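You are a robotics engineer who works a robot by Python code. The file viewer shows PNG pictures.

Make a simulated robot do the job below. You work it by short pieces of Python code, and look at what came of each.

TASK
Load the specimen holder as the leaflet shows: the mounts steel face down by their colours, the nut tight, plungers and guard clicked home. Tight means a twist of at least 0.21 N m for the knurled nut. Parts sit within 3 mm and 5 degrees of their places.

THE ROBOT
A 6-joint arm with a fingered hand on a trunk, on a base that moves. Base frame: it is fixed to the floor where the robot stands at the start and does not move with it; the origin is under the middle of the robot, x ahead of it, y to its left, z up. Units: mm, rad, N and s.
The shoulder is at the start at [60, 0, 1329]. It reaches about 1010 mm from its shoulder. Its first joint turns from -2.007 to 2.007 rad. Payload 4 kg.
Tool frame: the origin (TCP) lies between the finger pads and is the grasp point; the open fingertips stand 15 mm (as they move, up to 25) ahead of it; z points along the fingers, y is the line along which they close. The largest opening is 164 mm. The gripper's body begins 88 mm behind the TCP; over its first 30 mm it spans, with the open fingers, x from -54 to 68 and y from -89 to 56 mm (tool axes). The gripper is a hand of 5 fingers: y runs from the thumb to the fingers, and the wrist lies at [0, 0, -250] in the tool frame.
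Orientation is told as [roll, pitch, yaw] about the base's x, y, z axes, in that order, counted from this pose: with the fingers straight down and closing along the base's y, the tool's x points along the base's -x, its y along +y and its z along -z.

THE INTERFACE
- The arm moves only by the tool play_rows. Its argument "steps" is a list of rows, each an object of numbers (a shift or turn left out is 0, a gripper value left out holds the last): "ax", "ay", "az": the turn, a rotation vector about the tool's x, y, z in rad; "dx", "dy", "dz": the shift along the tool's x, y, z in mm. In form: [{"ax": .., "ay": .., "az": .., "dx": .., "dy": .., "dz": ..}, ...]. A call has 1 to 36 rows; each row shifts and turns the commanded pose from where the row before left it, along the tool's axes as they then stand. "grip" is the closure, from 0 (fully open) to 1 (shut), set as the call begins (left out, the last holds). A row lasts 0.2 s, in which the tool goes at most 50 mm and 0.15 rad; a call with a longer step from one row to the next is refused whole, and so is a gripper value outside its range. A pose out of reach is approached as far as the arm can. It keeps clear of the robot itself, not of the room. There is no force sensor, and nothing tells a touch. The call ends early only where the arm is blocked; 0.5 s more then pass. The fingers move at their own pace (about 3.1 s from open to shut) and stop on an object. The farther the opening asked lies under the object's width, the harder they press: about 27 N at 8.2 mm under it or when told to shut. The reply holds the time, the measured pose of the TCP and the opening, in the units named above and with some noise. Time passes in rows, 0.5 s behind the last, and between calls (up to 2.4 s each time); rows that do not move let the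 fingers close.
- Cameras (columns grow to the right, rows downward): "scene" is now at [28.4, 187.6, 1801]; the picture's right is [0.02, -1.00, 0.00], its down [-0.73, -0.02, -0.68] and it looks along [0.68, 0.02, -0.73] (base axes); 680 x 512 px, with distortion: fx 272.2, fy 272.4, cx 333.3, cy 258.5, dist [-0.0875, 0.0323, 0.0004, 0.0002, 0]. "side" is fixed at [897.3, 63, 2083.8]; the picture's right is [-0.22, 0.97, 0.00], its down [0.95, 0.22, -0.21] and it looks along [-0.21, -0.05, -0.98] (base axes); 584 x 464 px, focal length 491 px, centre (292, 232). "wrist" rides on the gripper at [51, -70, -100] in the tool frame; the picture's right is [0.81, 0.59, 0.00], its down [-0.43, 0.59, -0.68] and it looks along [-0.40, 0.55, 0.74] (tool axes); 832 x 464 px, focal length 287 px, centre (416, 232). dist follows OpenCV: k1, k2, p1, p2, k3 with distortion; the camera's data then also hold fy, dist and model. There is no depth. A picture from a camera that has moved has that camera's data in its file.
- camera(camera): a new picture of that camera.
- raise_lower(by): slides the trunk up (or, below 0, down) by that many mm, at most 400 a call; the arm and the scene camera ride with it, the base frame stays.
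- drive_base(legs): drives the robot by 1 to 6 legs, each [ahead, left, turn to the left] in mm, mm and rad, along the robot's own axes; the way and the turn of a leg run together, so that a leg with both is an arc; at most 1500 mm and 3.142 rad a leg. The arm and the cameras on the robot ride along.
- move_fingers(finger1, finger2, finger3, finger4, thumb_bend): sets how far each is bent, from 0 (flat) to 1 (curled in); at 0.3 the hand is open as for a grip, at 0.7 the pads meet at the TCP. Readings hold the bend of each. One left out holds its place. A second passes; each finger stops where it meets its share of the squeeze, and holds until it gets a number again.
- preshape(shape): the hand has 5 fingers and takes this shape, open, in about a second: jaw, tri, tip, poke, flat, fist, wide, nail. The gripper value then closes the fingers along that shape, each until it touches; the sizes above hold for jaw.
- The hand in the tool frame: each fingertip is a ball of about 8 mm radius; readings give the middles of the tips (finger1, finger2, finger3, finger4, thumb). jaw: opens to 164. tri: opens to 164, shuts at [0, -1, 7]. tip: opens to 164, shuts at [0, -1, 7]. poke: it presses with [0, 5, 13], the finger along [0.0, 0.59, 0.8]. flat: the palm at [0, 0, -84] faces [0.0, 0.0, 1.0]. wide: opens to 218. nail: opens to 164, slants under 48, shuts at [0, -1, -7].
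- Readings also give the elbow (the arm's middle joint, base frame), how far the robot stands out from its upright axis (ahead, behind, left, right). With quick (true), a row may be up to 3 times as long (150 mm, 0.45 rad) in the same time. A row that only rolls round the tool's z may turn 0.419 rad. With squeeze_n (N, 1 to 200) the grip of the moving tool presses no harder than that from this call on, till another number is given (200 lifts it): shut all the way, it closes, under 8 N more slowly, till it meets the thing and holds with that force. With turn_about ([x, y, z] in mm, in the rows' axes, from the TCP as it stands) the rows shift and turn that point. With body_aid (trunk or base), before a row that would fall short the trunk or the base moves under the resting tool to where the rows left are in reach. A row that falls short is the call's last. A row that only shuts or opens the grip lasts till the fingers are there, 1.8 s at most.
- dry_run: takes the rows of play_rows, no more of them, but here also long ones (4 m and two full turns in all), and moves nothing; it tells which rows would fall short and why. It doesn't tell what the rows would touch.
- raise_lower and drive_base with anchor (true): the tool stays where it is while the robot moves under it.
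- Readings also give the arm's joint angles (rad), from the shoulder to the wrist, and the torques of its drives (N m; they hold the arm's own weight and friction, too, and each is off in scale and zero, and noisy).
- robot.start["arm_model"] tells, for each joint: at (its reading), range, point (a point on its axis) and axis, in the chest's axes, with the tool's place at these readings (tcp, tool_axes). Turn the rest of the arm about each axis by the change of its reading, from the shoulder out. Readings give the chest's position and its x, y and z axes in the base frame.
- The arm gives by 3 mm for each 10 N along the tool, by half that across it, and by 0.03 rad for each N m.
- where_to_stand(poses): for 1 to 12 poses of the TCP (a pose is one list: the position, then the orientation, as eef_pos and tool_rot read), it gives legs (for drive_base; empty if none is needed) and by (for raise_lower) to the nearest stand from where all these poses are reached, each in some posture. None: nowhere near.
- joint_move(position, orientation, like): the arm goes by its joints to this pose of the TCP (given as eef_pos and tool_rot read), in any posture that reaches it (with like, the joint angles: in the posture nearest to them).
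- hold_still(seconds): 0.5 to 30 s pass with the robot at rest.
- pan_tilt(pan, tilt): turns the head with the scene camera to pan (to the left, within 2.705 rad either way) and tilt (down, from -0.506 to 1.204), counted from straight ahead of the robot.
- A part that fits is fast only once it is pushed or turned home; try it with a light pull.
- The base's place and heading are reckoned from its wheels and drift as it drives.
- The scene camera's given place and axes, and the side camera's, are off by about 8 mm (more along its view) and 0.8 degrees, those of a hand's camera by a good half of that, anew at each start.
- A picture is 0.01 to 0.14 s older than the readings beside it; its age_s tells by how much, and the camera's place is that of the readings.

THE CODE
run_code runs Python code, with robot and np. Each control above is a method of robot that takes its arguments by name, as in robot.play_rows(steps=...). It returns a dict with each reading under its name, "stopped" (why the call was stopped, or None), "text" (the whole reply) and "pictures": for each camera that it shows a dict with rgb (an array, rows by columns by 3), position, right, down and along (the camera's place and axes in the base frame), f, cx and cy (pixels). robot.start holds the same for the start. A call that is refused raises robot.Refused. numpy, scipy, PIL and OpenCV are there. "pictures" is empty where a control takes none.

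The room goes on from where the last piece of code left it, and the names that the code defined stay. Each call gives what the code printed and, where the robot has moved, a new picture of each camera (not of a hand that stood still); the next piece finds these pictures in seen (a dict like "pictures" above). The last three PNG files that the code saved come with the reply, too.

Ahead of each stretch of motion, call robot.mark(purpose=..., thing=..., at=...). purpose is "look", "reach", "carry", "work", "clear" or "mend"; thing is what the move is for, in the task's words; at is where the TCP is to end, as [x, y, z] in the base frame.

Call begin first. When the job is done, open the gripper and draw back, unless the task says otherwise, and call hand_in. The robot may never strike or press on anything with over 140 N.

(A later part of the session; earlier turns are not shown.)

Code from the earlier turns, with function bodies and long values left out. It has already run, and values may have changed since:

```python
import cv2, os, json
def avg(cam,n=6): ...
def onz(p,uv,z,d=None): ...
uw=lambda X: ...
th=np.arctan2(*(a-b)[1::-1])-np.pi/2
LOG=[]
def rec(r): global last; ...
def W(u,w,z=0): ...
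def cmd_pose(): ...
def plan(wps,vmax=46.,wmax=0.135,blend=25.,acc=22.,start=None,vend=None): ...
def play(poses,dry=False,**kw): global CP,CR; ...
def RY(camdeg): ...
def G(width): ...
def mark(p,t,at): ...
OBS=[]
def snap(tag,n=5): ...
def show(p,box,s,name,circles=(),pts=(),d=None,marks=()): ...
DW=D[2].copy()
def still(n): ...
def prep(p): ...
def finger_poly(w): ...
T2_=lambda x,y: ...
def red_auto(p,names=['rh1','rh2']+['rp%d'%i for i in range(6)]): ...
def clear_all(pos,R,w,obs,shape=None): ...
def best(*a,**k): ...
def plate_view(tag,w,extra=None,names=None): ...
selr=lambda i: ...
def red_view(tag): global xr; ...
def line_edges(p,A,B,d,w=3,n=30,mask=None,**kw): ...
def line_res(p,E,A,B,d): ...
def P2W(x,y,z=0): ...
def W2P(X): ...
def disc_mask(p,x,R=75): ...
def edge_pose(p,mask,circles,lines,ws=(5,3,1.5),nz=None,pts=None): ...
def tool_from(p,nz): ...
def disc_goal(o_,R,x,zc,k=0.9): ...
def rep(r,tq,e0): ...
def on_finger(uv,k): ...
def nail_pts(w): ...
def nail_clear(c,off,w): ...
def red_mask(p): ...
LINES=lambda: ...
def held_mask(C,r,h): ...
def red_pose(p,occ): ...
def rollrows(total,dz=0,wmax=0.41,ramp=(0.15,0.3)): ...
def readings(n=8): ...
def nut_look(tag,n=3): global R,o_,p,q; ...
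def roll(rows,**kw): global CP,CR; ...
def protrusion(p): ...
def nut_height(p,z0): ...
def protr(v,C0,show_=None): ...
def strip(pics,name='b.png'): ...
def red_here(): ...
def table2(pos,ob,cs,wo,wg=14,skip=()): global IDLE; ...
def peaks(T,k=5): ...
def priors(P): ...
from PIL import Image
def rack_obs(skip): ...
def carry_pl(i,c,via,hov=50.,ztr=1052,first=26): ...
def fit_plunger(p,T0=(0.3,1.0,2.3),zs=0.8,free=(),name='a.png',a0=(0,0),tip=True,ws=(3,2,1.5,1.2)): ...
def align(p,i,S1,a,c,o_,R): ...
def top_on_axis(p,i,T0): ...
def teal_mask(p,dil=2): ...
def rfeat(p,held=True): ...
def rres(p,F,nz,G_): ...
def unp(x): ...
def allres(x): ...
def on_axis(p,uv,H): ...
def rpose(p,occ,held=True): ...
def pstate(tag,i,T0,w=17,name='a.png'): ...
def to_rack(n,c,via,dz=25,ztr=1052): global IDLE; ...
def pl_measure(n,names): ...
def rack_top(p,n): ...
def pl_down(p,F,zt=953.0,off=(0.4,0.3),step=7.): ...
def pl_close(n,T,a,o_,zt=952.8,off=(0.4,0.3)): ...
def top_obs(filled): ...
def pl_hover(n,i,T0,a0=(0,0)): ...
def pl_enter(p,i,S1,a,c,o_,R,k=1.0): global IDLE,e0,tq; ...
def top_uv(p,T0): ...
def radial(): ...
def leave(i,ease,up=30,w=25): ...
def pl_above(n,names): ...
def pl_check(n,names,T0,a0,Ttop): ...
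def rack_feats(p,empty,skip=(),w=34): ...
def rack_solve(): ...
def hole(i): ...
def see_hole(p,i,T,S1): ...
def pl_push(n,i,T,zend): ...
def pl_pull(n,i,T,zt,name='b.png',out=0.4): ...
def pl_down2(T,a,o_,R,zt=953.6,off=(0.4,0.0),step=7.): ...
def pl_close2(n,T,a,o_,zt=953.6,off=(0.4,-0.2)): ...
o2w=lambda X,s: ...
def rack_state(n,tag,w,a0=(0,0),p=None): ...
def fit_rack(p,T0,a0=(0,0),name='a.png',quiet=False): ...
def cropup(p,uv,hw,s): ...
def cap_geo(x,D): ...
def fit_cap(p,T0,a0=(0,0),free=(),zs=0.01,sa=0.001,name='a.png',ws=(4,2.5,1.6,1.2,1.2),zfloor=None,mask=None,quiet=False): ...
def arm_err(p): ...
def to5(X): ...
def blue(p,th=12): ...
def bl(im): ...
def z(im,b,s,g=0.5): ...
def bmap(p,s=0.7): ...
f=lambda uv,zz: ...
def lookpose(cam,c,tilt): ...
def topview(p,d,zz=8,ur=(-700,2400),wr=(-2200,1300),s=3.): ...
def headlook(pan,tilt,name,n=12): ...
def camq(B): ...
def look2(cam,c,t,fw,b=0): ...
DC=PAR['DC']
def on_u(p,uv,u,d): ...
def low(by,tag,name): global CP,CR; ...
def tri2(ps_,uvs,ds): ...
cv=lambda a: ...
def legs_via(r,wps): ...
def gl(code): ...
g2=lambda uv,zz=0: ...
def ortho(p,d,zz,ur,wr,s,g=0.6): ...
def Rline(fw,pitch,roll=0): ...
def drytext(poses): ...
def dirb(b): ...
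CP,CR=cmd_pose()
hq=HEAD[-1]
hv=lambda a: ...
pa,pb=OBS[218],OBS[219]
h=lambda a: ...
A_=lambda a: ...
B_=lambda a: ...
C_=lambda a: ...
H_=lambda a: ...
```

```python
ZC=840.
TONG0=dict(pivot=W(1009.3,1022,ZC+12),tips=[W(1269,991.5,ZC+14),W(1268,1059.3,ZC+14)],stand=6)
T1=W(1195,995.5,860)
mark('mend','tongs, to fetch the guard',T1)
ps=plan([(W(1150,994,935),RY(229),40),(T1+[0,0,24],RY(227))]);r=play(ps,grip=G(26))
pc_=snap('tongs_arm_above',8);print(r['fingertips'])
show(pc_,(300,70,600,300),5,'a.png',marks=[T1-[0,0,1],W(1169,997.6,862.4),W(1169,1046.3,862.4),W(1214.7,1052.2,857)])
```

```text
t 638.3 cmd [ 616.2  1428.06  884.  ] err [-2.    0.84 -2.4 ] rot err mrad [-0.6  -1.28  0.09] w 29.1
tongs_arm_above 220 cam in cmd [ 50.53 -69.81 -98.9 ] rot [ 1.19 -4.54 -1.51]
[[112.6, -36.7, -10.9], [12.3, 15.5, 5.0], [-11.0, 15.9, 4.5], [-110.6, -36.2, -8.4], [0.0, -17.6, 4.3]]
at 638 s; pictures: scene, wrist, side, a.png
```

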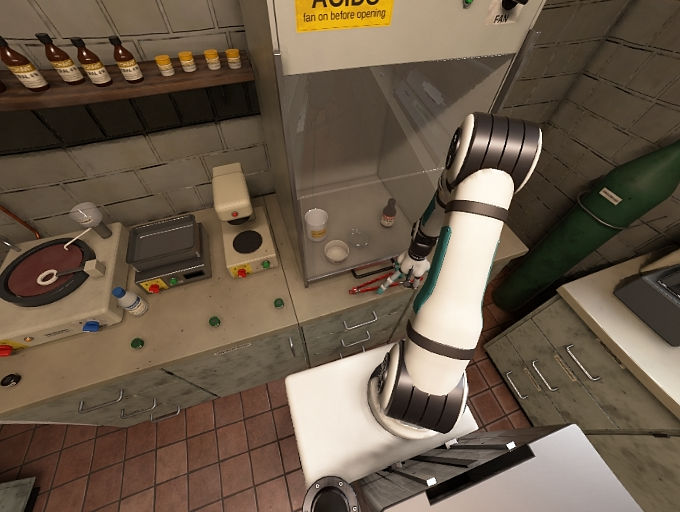

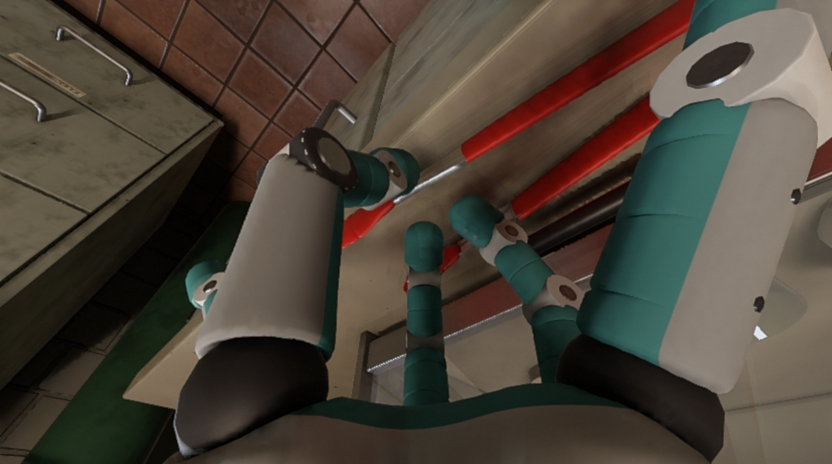

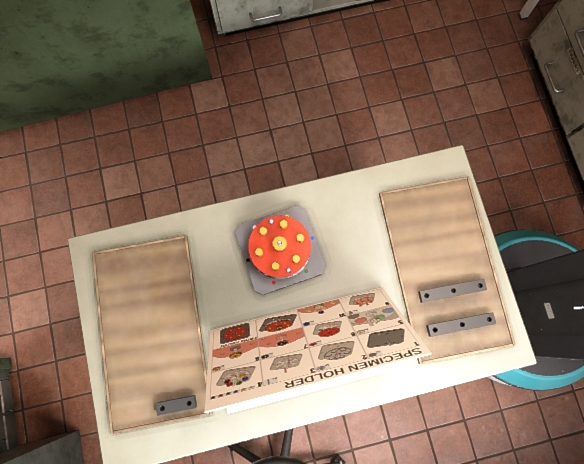

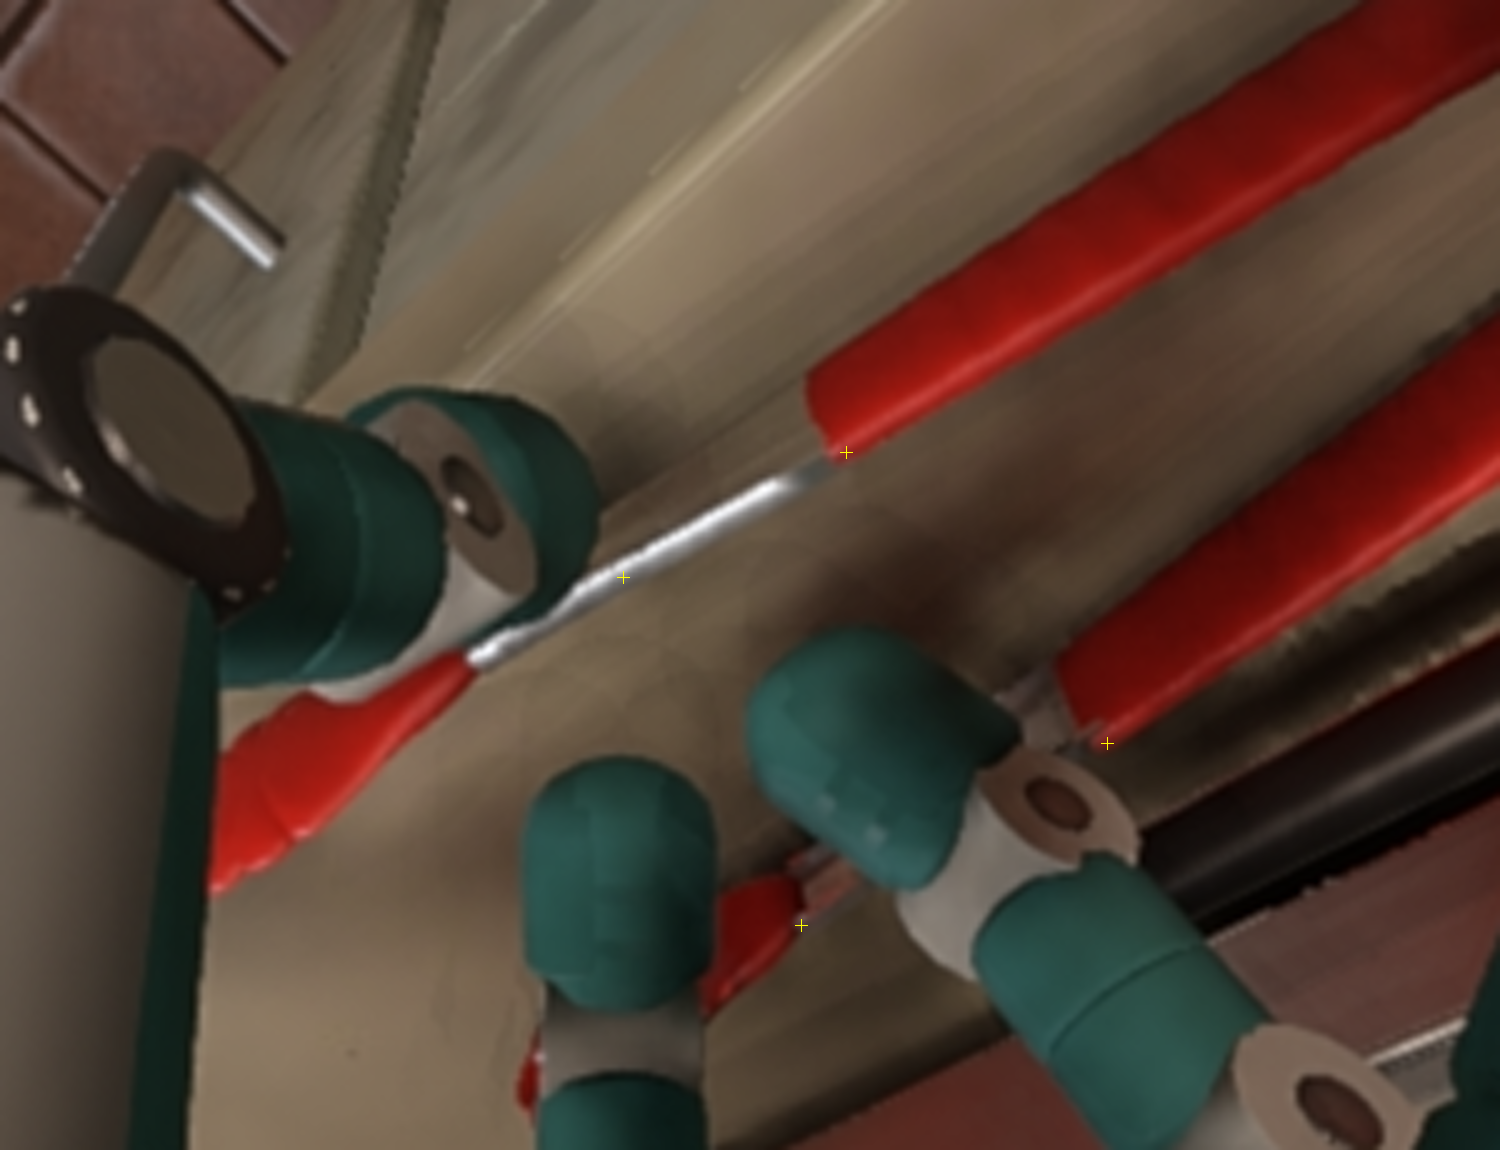

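```python
r=play(plan([(T1+[0,0,1.5],CR)],vend=8));tq=np.array(r['joint torques']);e0=np.array(r['eef_pos'])-CP
pd_=snap('tongs_arm_down',6);hq0=avg('scene',12)
r=play(still(1),grip=1.0,squeeze_n=8);print(r['fingertips']);rep(r,tq,e0)
r=play([(CP+W(-2,-1,0),CR),(CP+W(-4,-2,0),CR)]);rep(r,tq,e0);print(r['fingertips'])
pe_=snap('tongs_arm_test',6);hq1=avg('scene',12)
Image.fromarray(np.vstack([z(o['rgb'].astype(float),(300,70,700,270),3.6,0.7) for o in (pd_,pe_)])).save('a.png')
Image.fromarray(np.vstack([z(o['rgb'].astype(float),(335,255,435,305),14,0.7) for o in (hq0,hq1)])).save('b.png')
```

```text
t 639.2 cmd [ 616.2  1428.06  861.5 ] err [ 0.6   1.14 -0.2 ] rot err mrad [-0.6  -1.28  0.09] w 26.2
tongs_arm_down 221 cam in cmd [ 49.78 -68.91 -99.6 ] rot [ 2.7  -4.27 -1.08]
t 640.7 cmd [ 616.2  1428.06  861.5 ] err [-1.7   1.84 -1.2 ] rot err mrad [ 1.02 -2.82  0.09] w 1.4
[[113.1, -36.9, -10.4], [6.2, 6.4, 10.0], [-7.2, 8.5, 8.7], [-113.6, -37.4, -11.1], [0.3, -9.8, 6.3]]
torque [ 0.77  0.41  0.43  0.79  0.1   0.24 -0.1 ] err change [-2.3  0.7 -1. ]
t 641.6 cmd [ 613.54 1424.46  861.5 ] err [0.76 3.14 0.  ] rot err mrad [ 3.84 -1.8   1.09] w 1.3
torque [-1.41  1.3   0.25  3.76  0.36  1.3  -0.05] err change [0.16 1.99 0.2 ]
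[[96.7, -32.6, 0.7], [4.5, 7.8, 6.8], [-7.0, 8.3, 8.4], [-100.0, -32.6, 0.0], [0.4, -8.9, 6.1]]
tongs_arm_test 222 cam in cmd [  49.46  -68.51 -100.3 ] rot [-3.26 -7.12 -0.09]
at 642 s; pictures: scene, wrist, side, a.png, b.png
```

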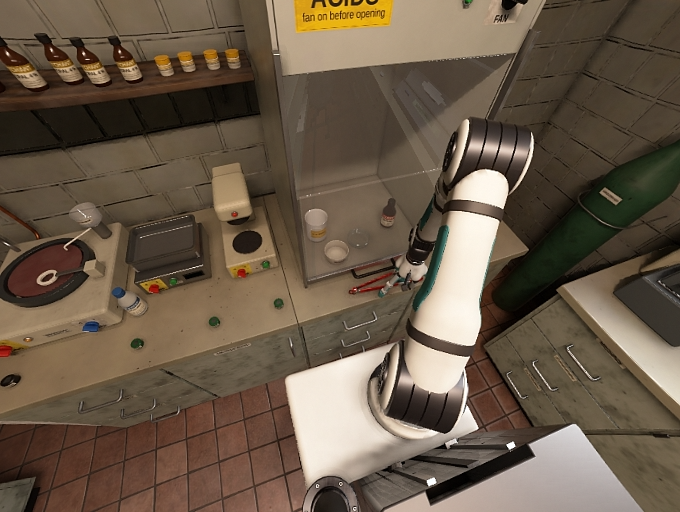

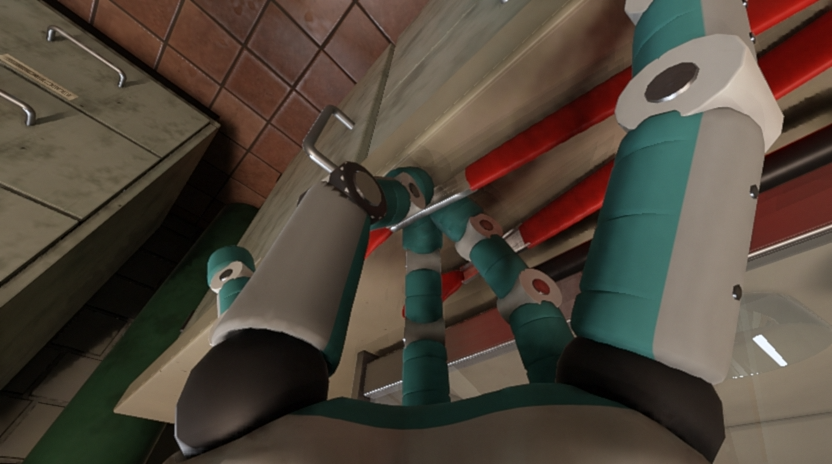

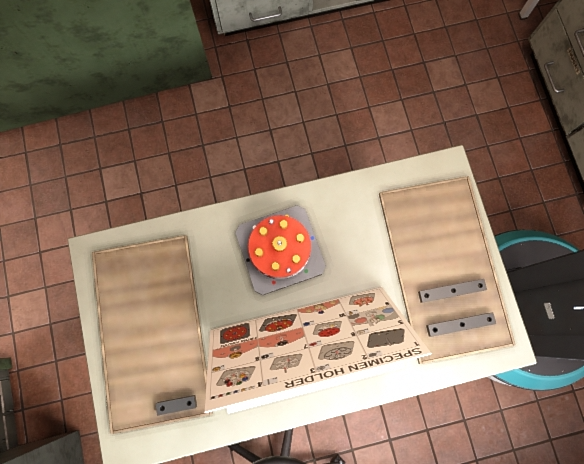

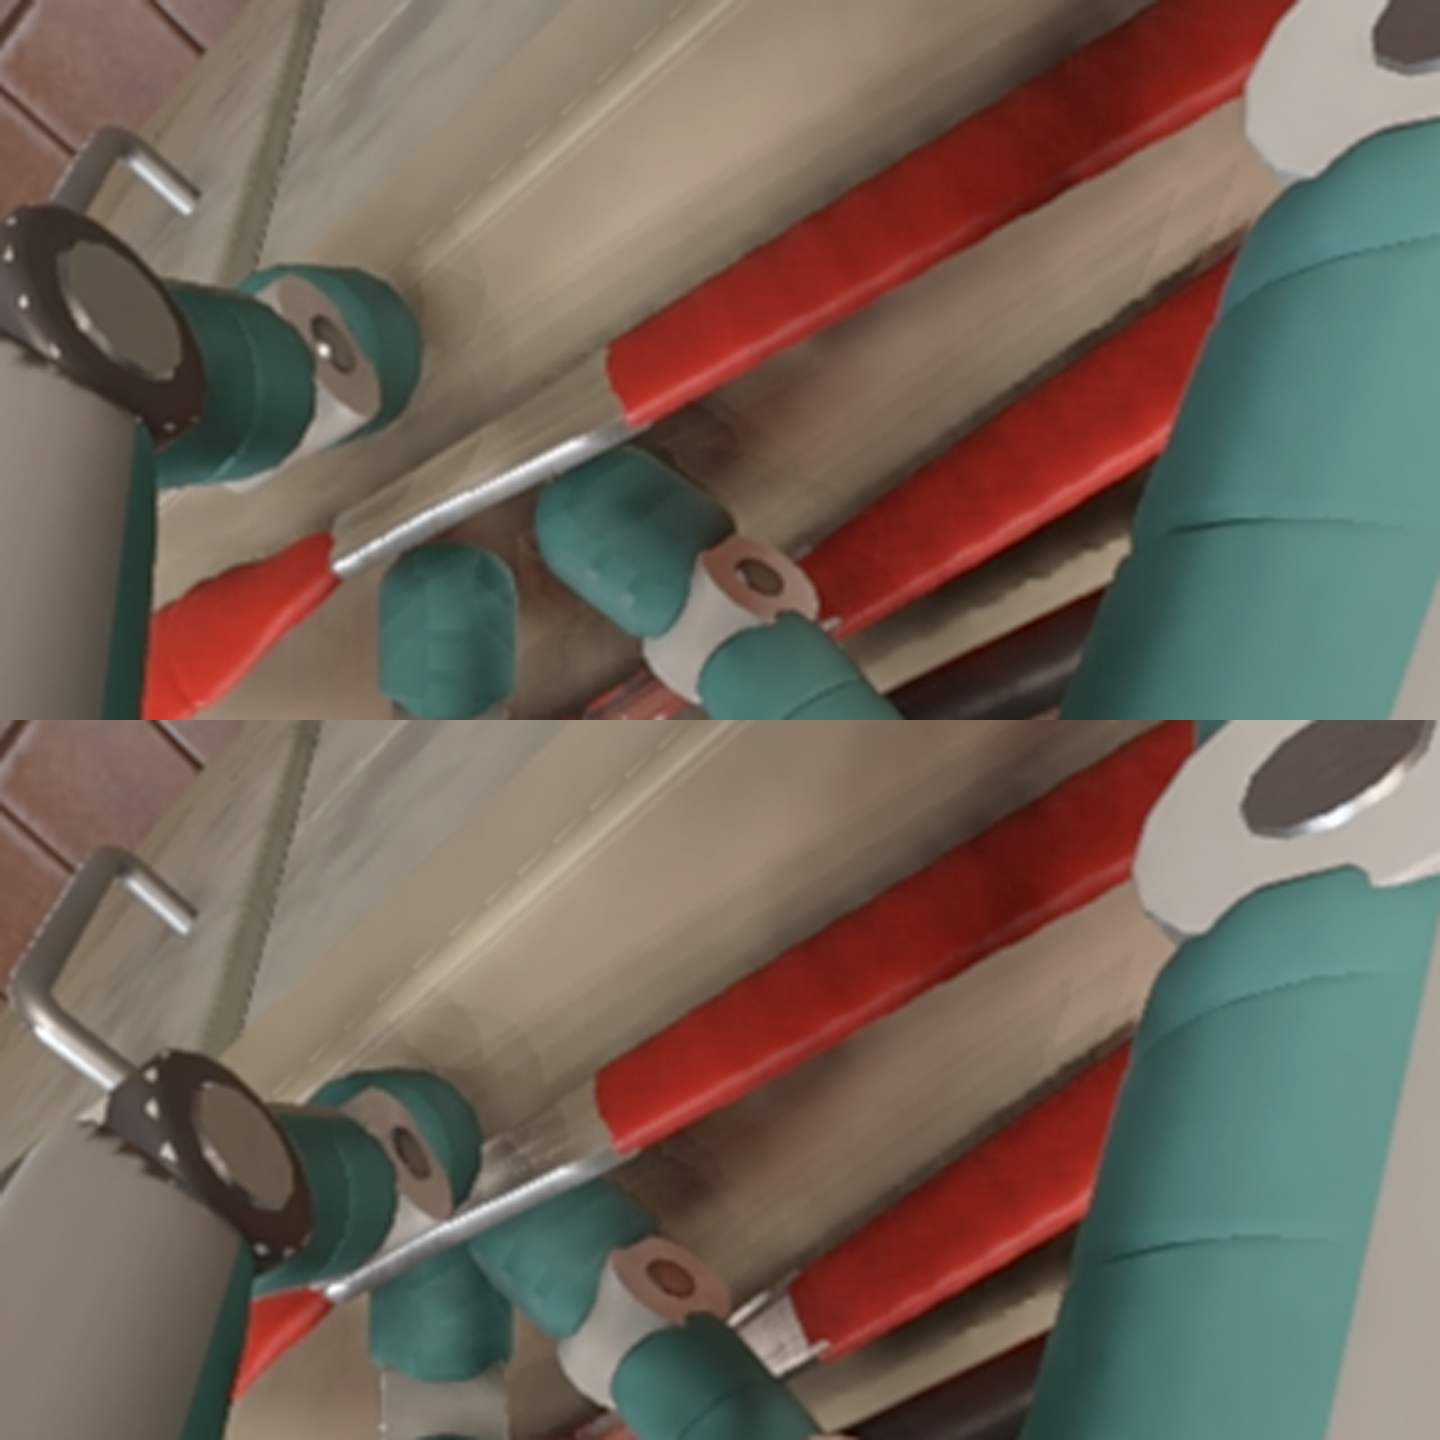

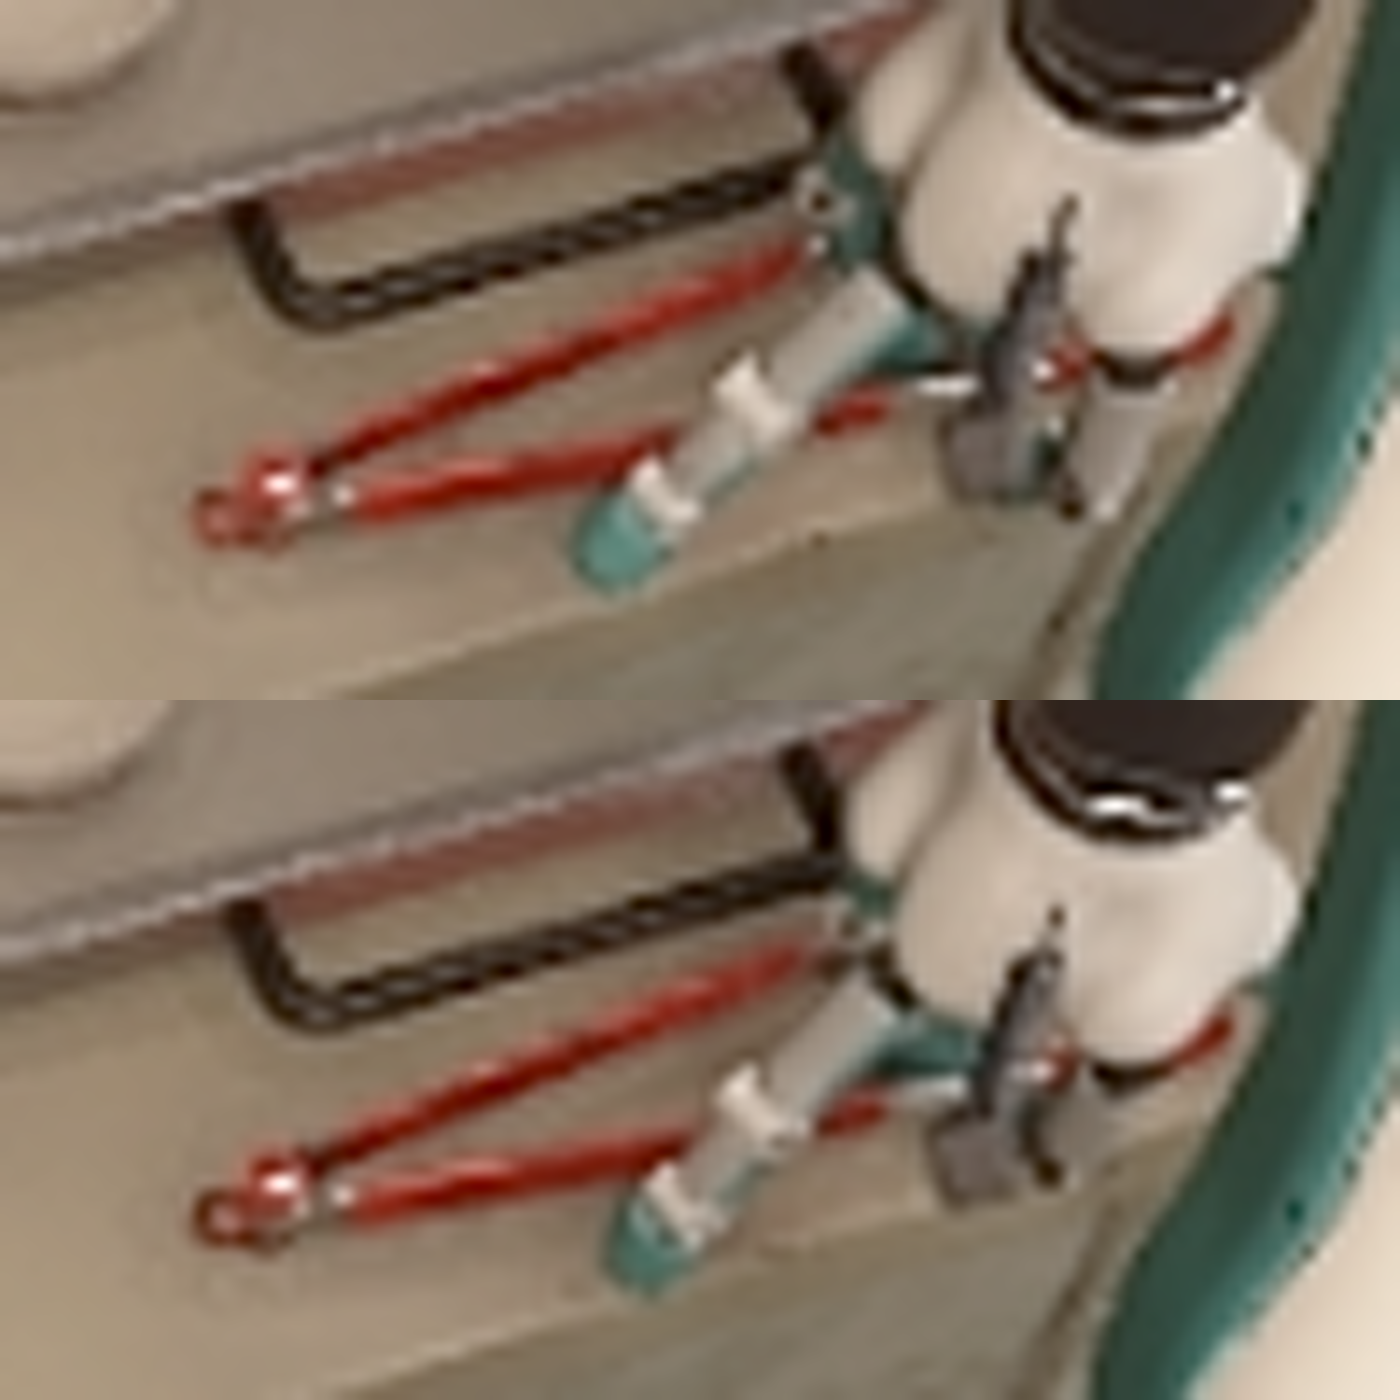

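```python
r=play([(CP+W(2,1,2),CR),(CP+W(3,1.5,4.5),CR)]);rep(r,tq,e0);print(r['fingertips'])
pf_=snap('tongs_arm_lift',6);hq2=avg('scene',12)
Image.fromarray(np.vstack([z(o['rgb'].astype(float),(300,70,700,270),3.6,0.7) for o in (pe_,pf_)])).save('a.png')
for o in (pd_,pe_,pf_):
    red=((o['rgb'][...,0].astype(int)-o['rgb'][...,1])>60)
    m_=np.zeros_like(red);m_[150:195,455:490]=1;yy,xx=np.nonzero(red&m_);i_=np.argmin(xx+0.3*yy)
    print(xx[i_],yy[i_],uw(onz(o,np.array([xx[i_],yy[i_]+.5]),850,DW)))
```

```text
t 642.5 cmd [ 615.53 1427.16  866.  ] err [ 0.07  1.04 -0.9 ] rot err mrad [ 0.68 -1.88  0.09] w 1.3
torque [ 0.72 -2.08  0.61  0.    0.07  0.46 -0.07] err change [-0.53 -0.1  -0.7 ]
[[88.2, -28.3, 4.7], [6.4, 7.7, 6.8], [-5.4, 8.2, 7.3], [-93.4, -29.7, 3.0], [0.4, -8.9, 6.1]]
tongs_arm_lift 223 cam in cmd [ 51.13 -68.43 -99.6 ] rot [ 2.84 -5.66 -0.29]
469 168 [1170.05  996.19  850.  ]
466 170 [1168.75  995.73  850.  ]
466 165 [1169.2   996.66  850.  ]
at 643 s; pictures: scene, wrist, side, a.png
```

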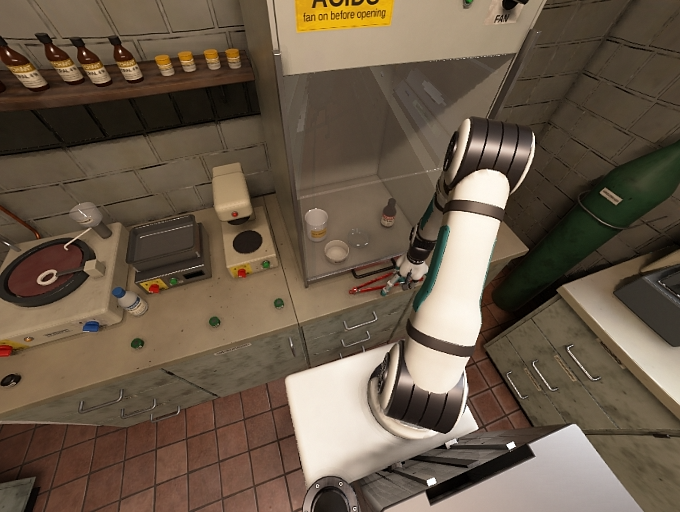

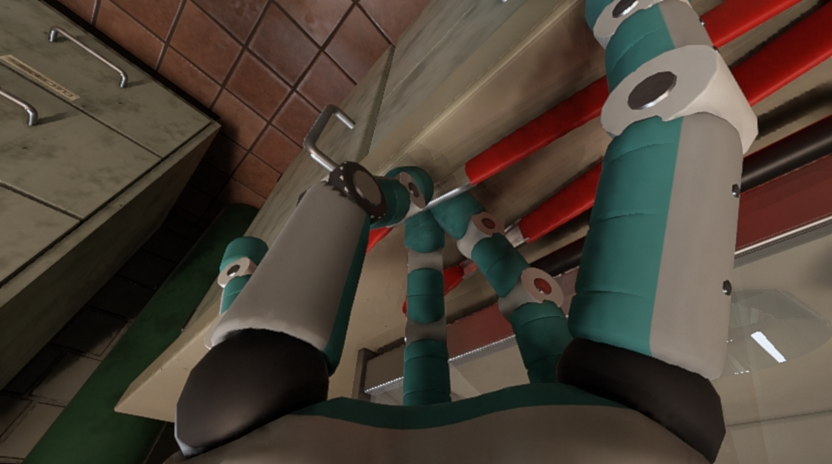

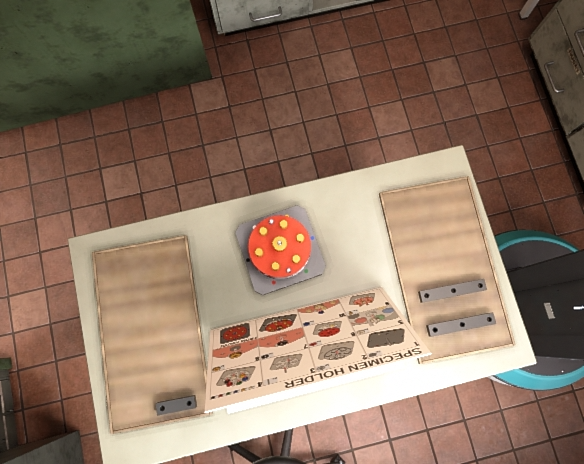

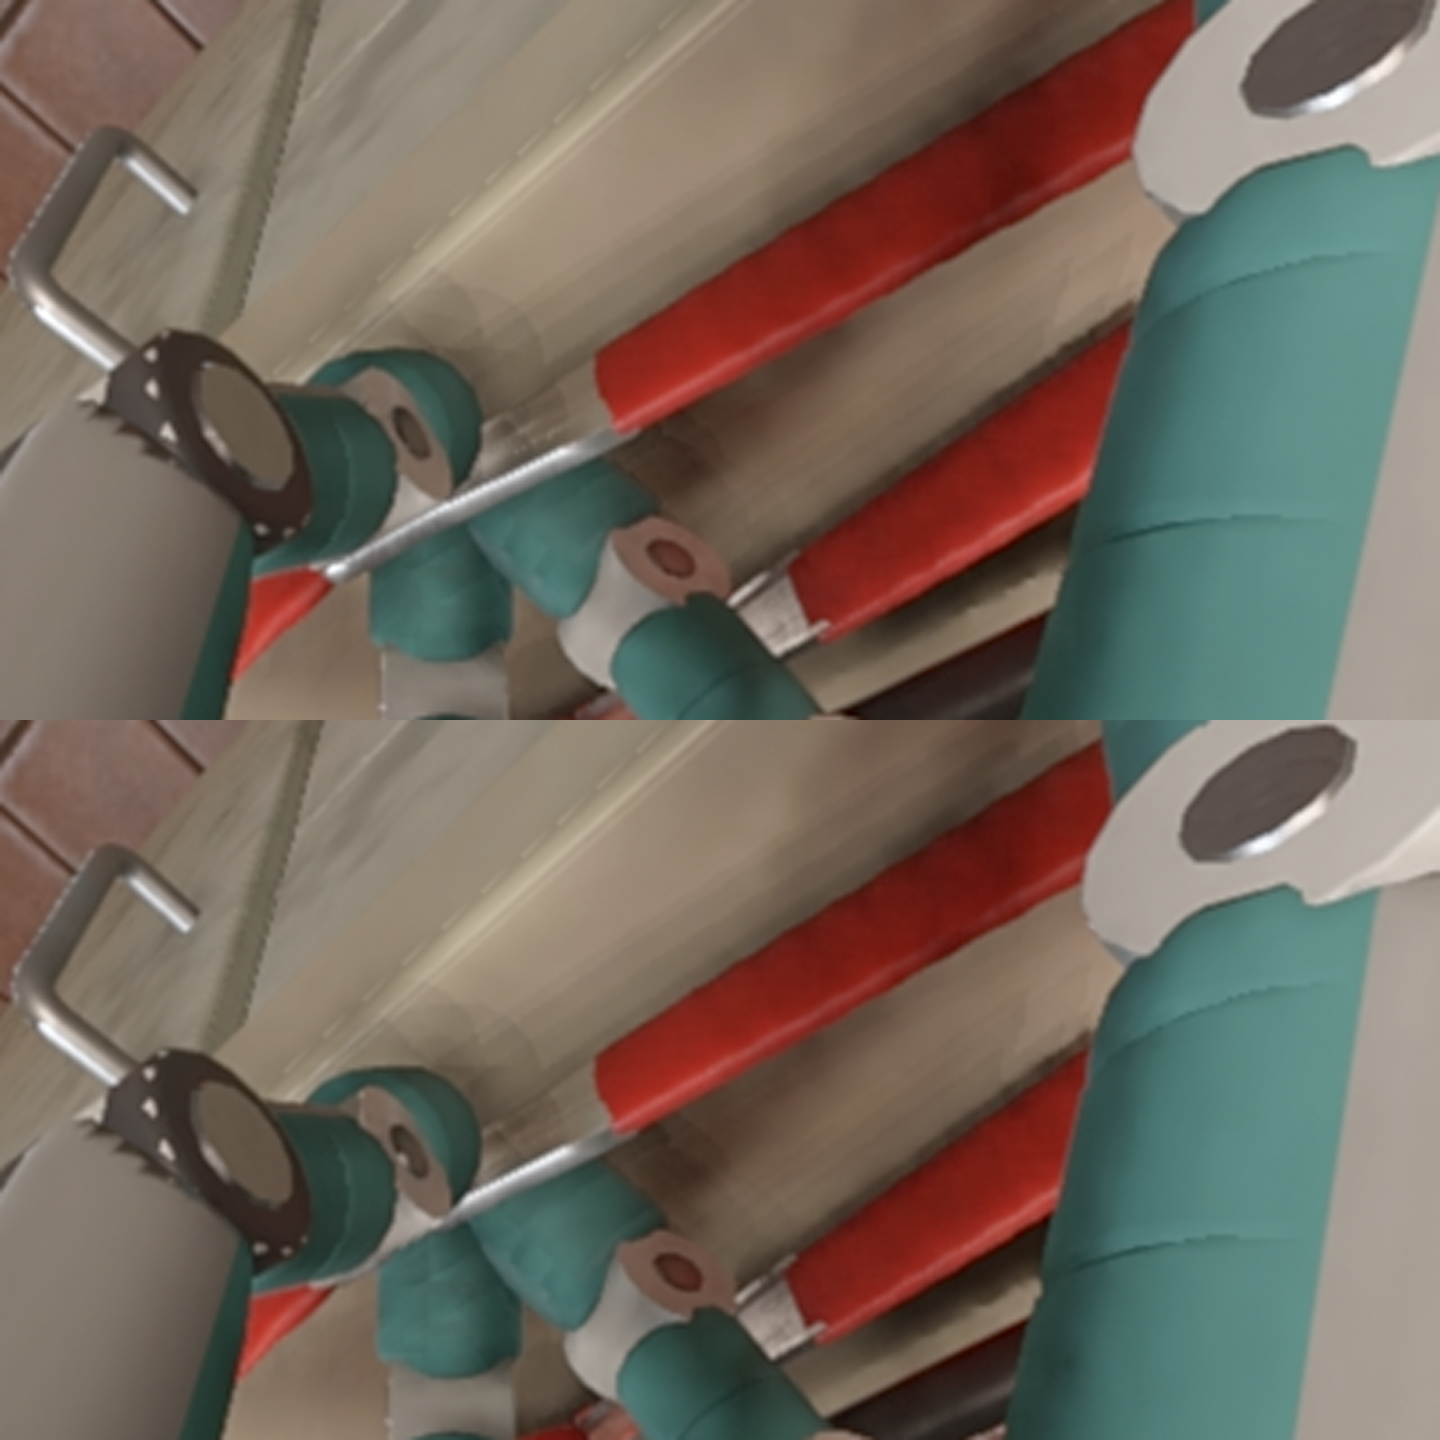

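```python
mark('clear','tongs',W(1420,730,1100))
r=play(still(1),grip=G(28),squeeze_n=27)
ps=plan([(CP+[0,0,60],CR,30),(W(1300,880,1060),RY(200),80),(W(1420,730,1100),RY(170))]);r=play(ps,grip=G(44))
pg_=avg('scene',10)
mark('mend','guard',W(600,130,1100))
hT=th+np.pi/2
h_=last['robot x, y, heading'][2];hT=h_+(hT-h_+np.pi)%(2*np.pi)-np.pi
lg=legs_via(last,[(330,590,hT),(110,520,hT),(100,-40,hT)]);print(np.round(lg,2))
r=rec(robot.pan_tilt(pan=-1.45,tilt=0.85))
r=rec(robot.drive_base(legs=lg));CP,CR=cmd_pose();print(uw(np.r_[r['robot x, y, heading'][:2],0]),np.degrees(r['robot x, y, heading'][2]-th),uw(CP))
STAND=7;pa=snap('table_again',8)
Image.fromarray(np.vstack([z(o['rgb'].astype(float),(335,255,435,305),12,0.7) for o in (hq,pg_)])).save('b.png')
Image.fromarray(z(pa['rgb'].astype(float),(0,0,832,464),2,0.8)).save('a.png')
```

```text
t 644.1 cmd [ 615.53 1427.16  866.  ] err [0.17 1.04 0.4 ] rot err mrad [ 1.36 -3.76  0.09] w 28.0
t 647.0 cmd [ 936.89 1292.88 1100.  ] err [ 1.11 -0.78 -2.3 ] rot err mrad [-1.2  -1.6   2.93] w 42.4
[[   4.02  609.1     0.02]
 [ -70.    220.      0.  ]
 [-560.     10.      0.  ]]
[113.29 -58.28   0.  ] 90.99359268375318 [ 587.29  112.22 1098.44]
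table_again 224 cam in cmd [  46.94  -70.54 -101.65] rot [-1.   -1.82  0.07]
at 656 s; pictures: scene, wrist, side, b.png, a.png
```

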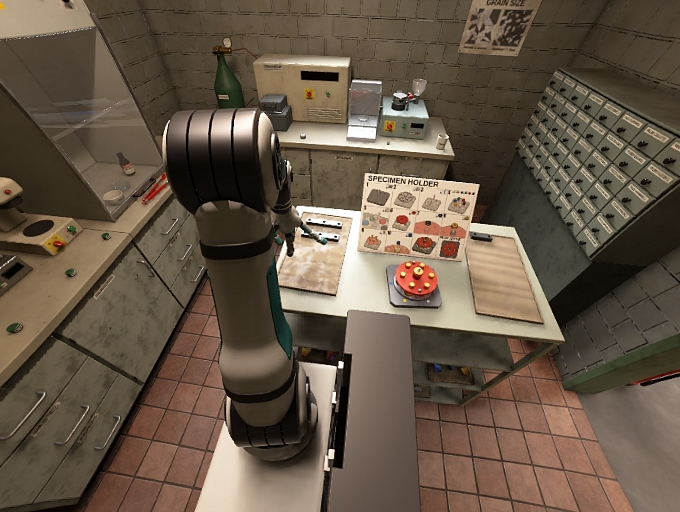

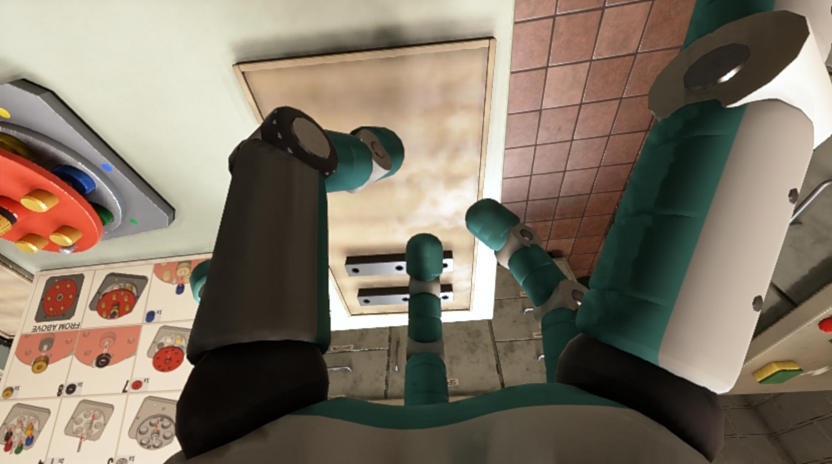

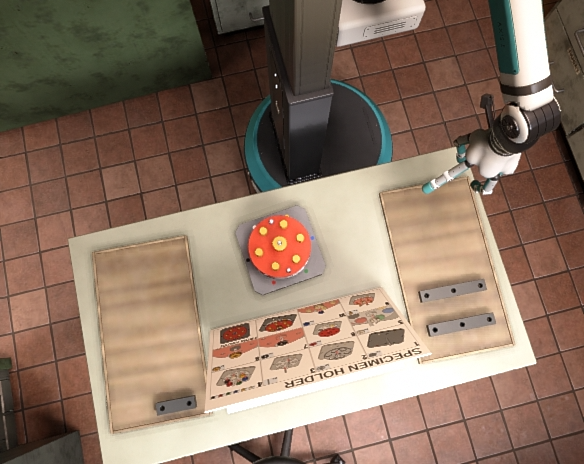

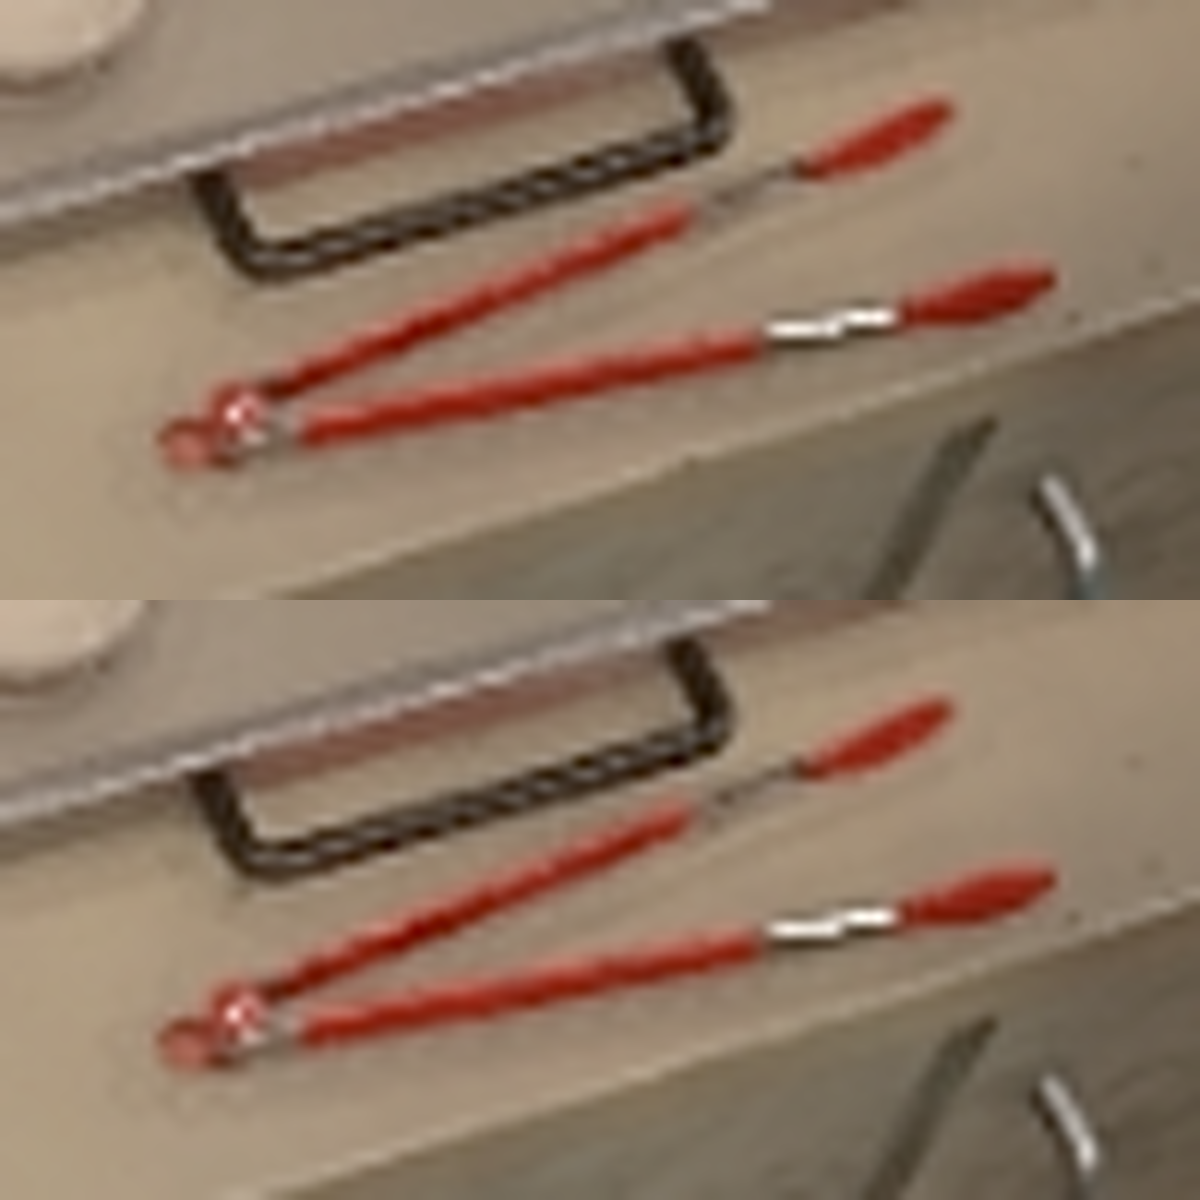

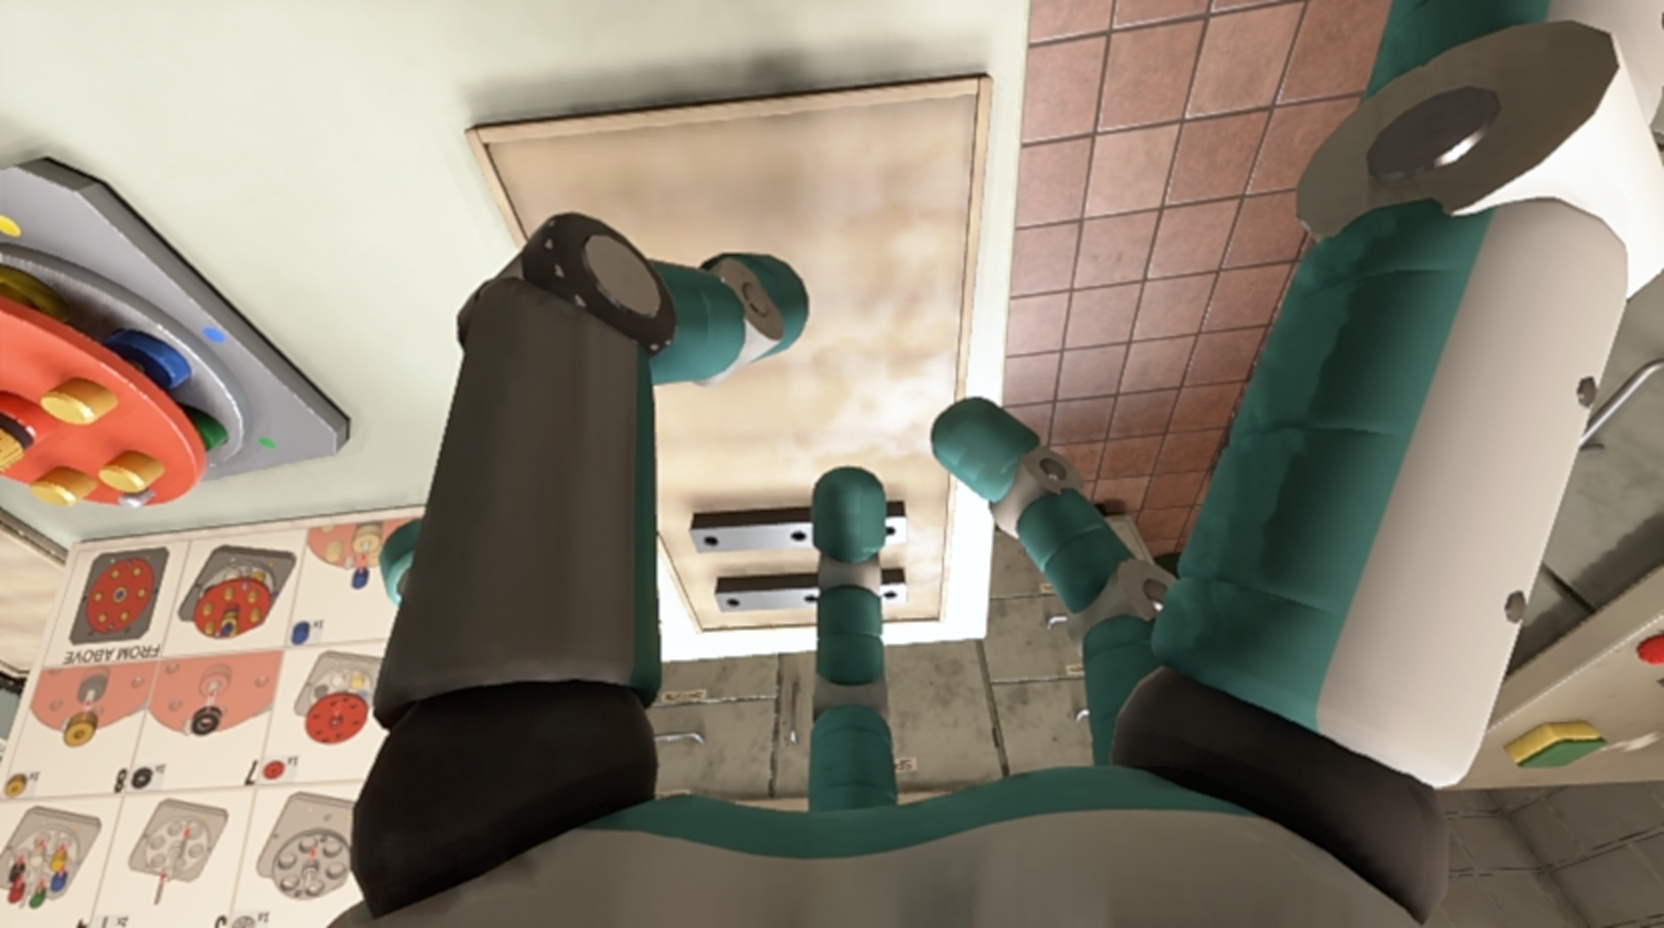

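```python
import inspect
p=OBS[224]
Image.fromarray(cv2.resize(p['rgb'].astype(np.uint8),None,fx=1.6,fy=1.6,interpolation=cv2.INTER_CUBIC)).save('w.png')
s=avg('scene',5); sd=avg('side',5)
Image.fromarray(cv2.resize(s['rgb'].astype(np.uint8),None,fx=1.8,fy=1.8,interpolation=cv2.INTER_CUBIC)).save('s.png')
Image.fromarray(cv2.resize(sd['rgb'].astype(np.uint8),None,fx=2,fy=2,interpolation=cv2.INTER_CUBIC)).save('sd.png')
print(uw(CP),CP, LOG[-1].keys())
```

```text
[ 587.29  112.22 1098.44] [ 473.2   365.49 1098.44] dict_keys(['stopped', 'time_s', 'eef_pos', 'tool_rot', 'grip_width', 'shape', 'bend', 'fingertips', 'joint angles', 'joint torques', 'elbow', 'trunk travel left (down, up)', 'robot x, y, heading', 'stands out', 'chest position', 'chest axes', 'head pan, tilt'])
at 656 s; pictures: w.png, s.png, sd.png
```

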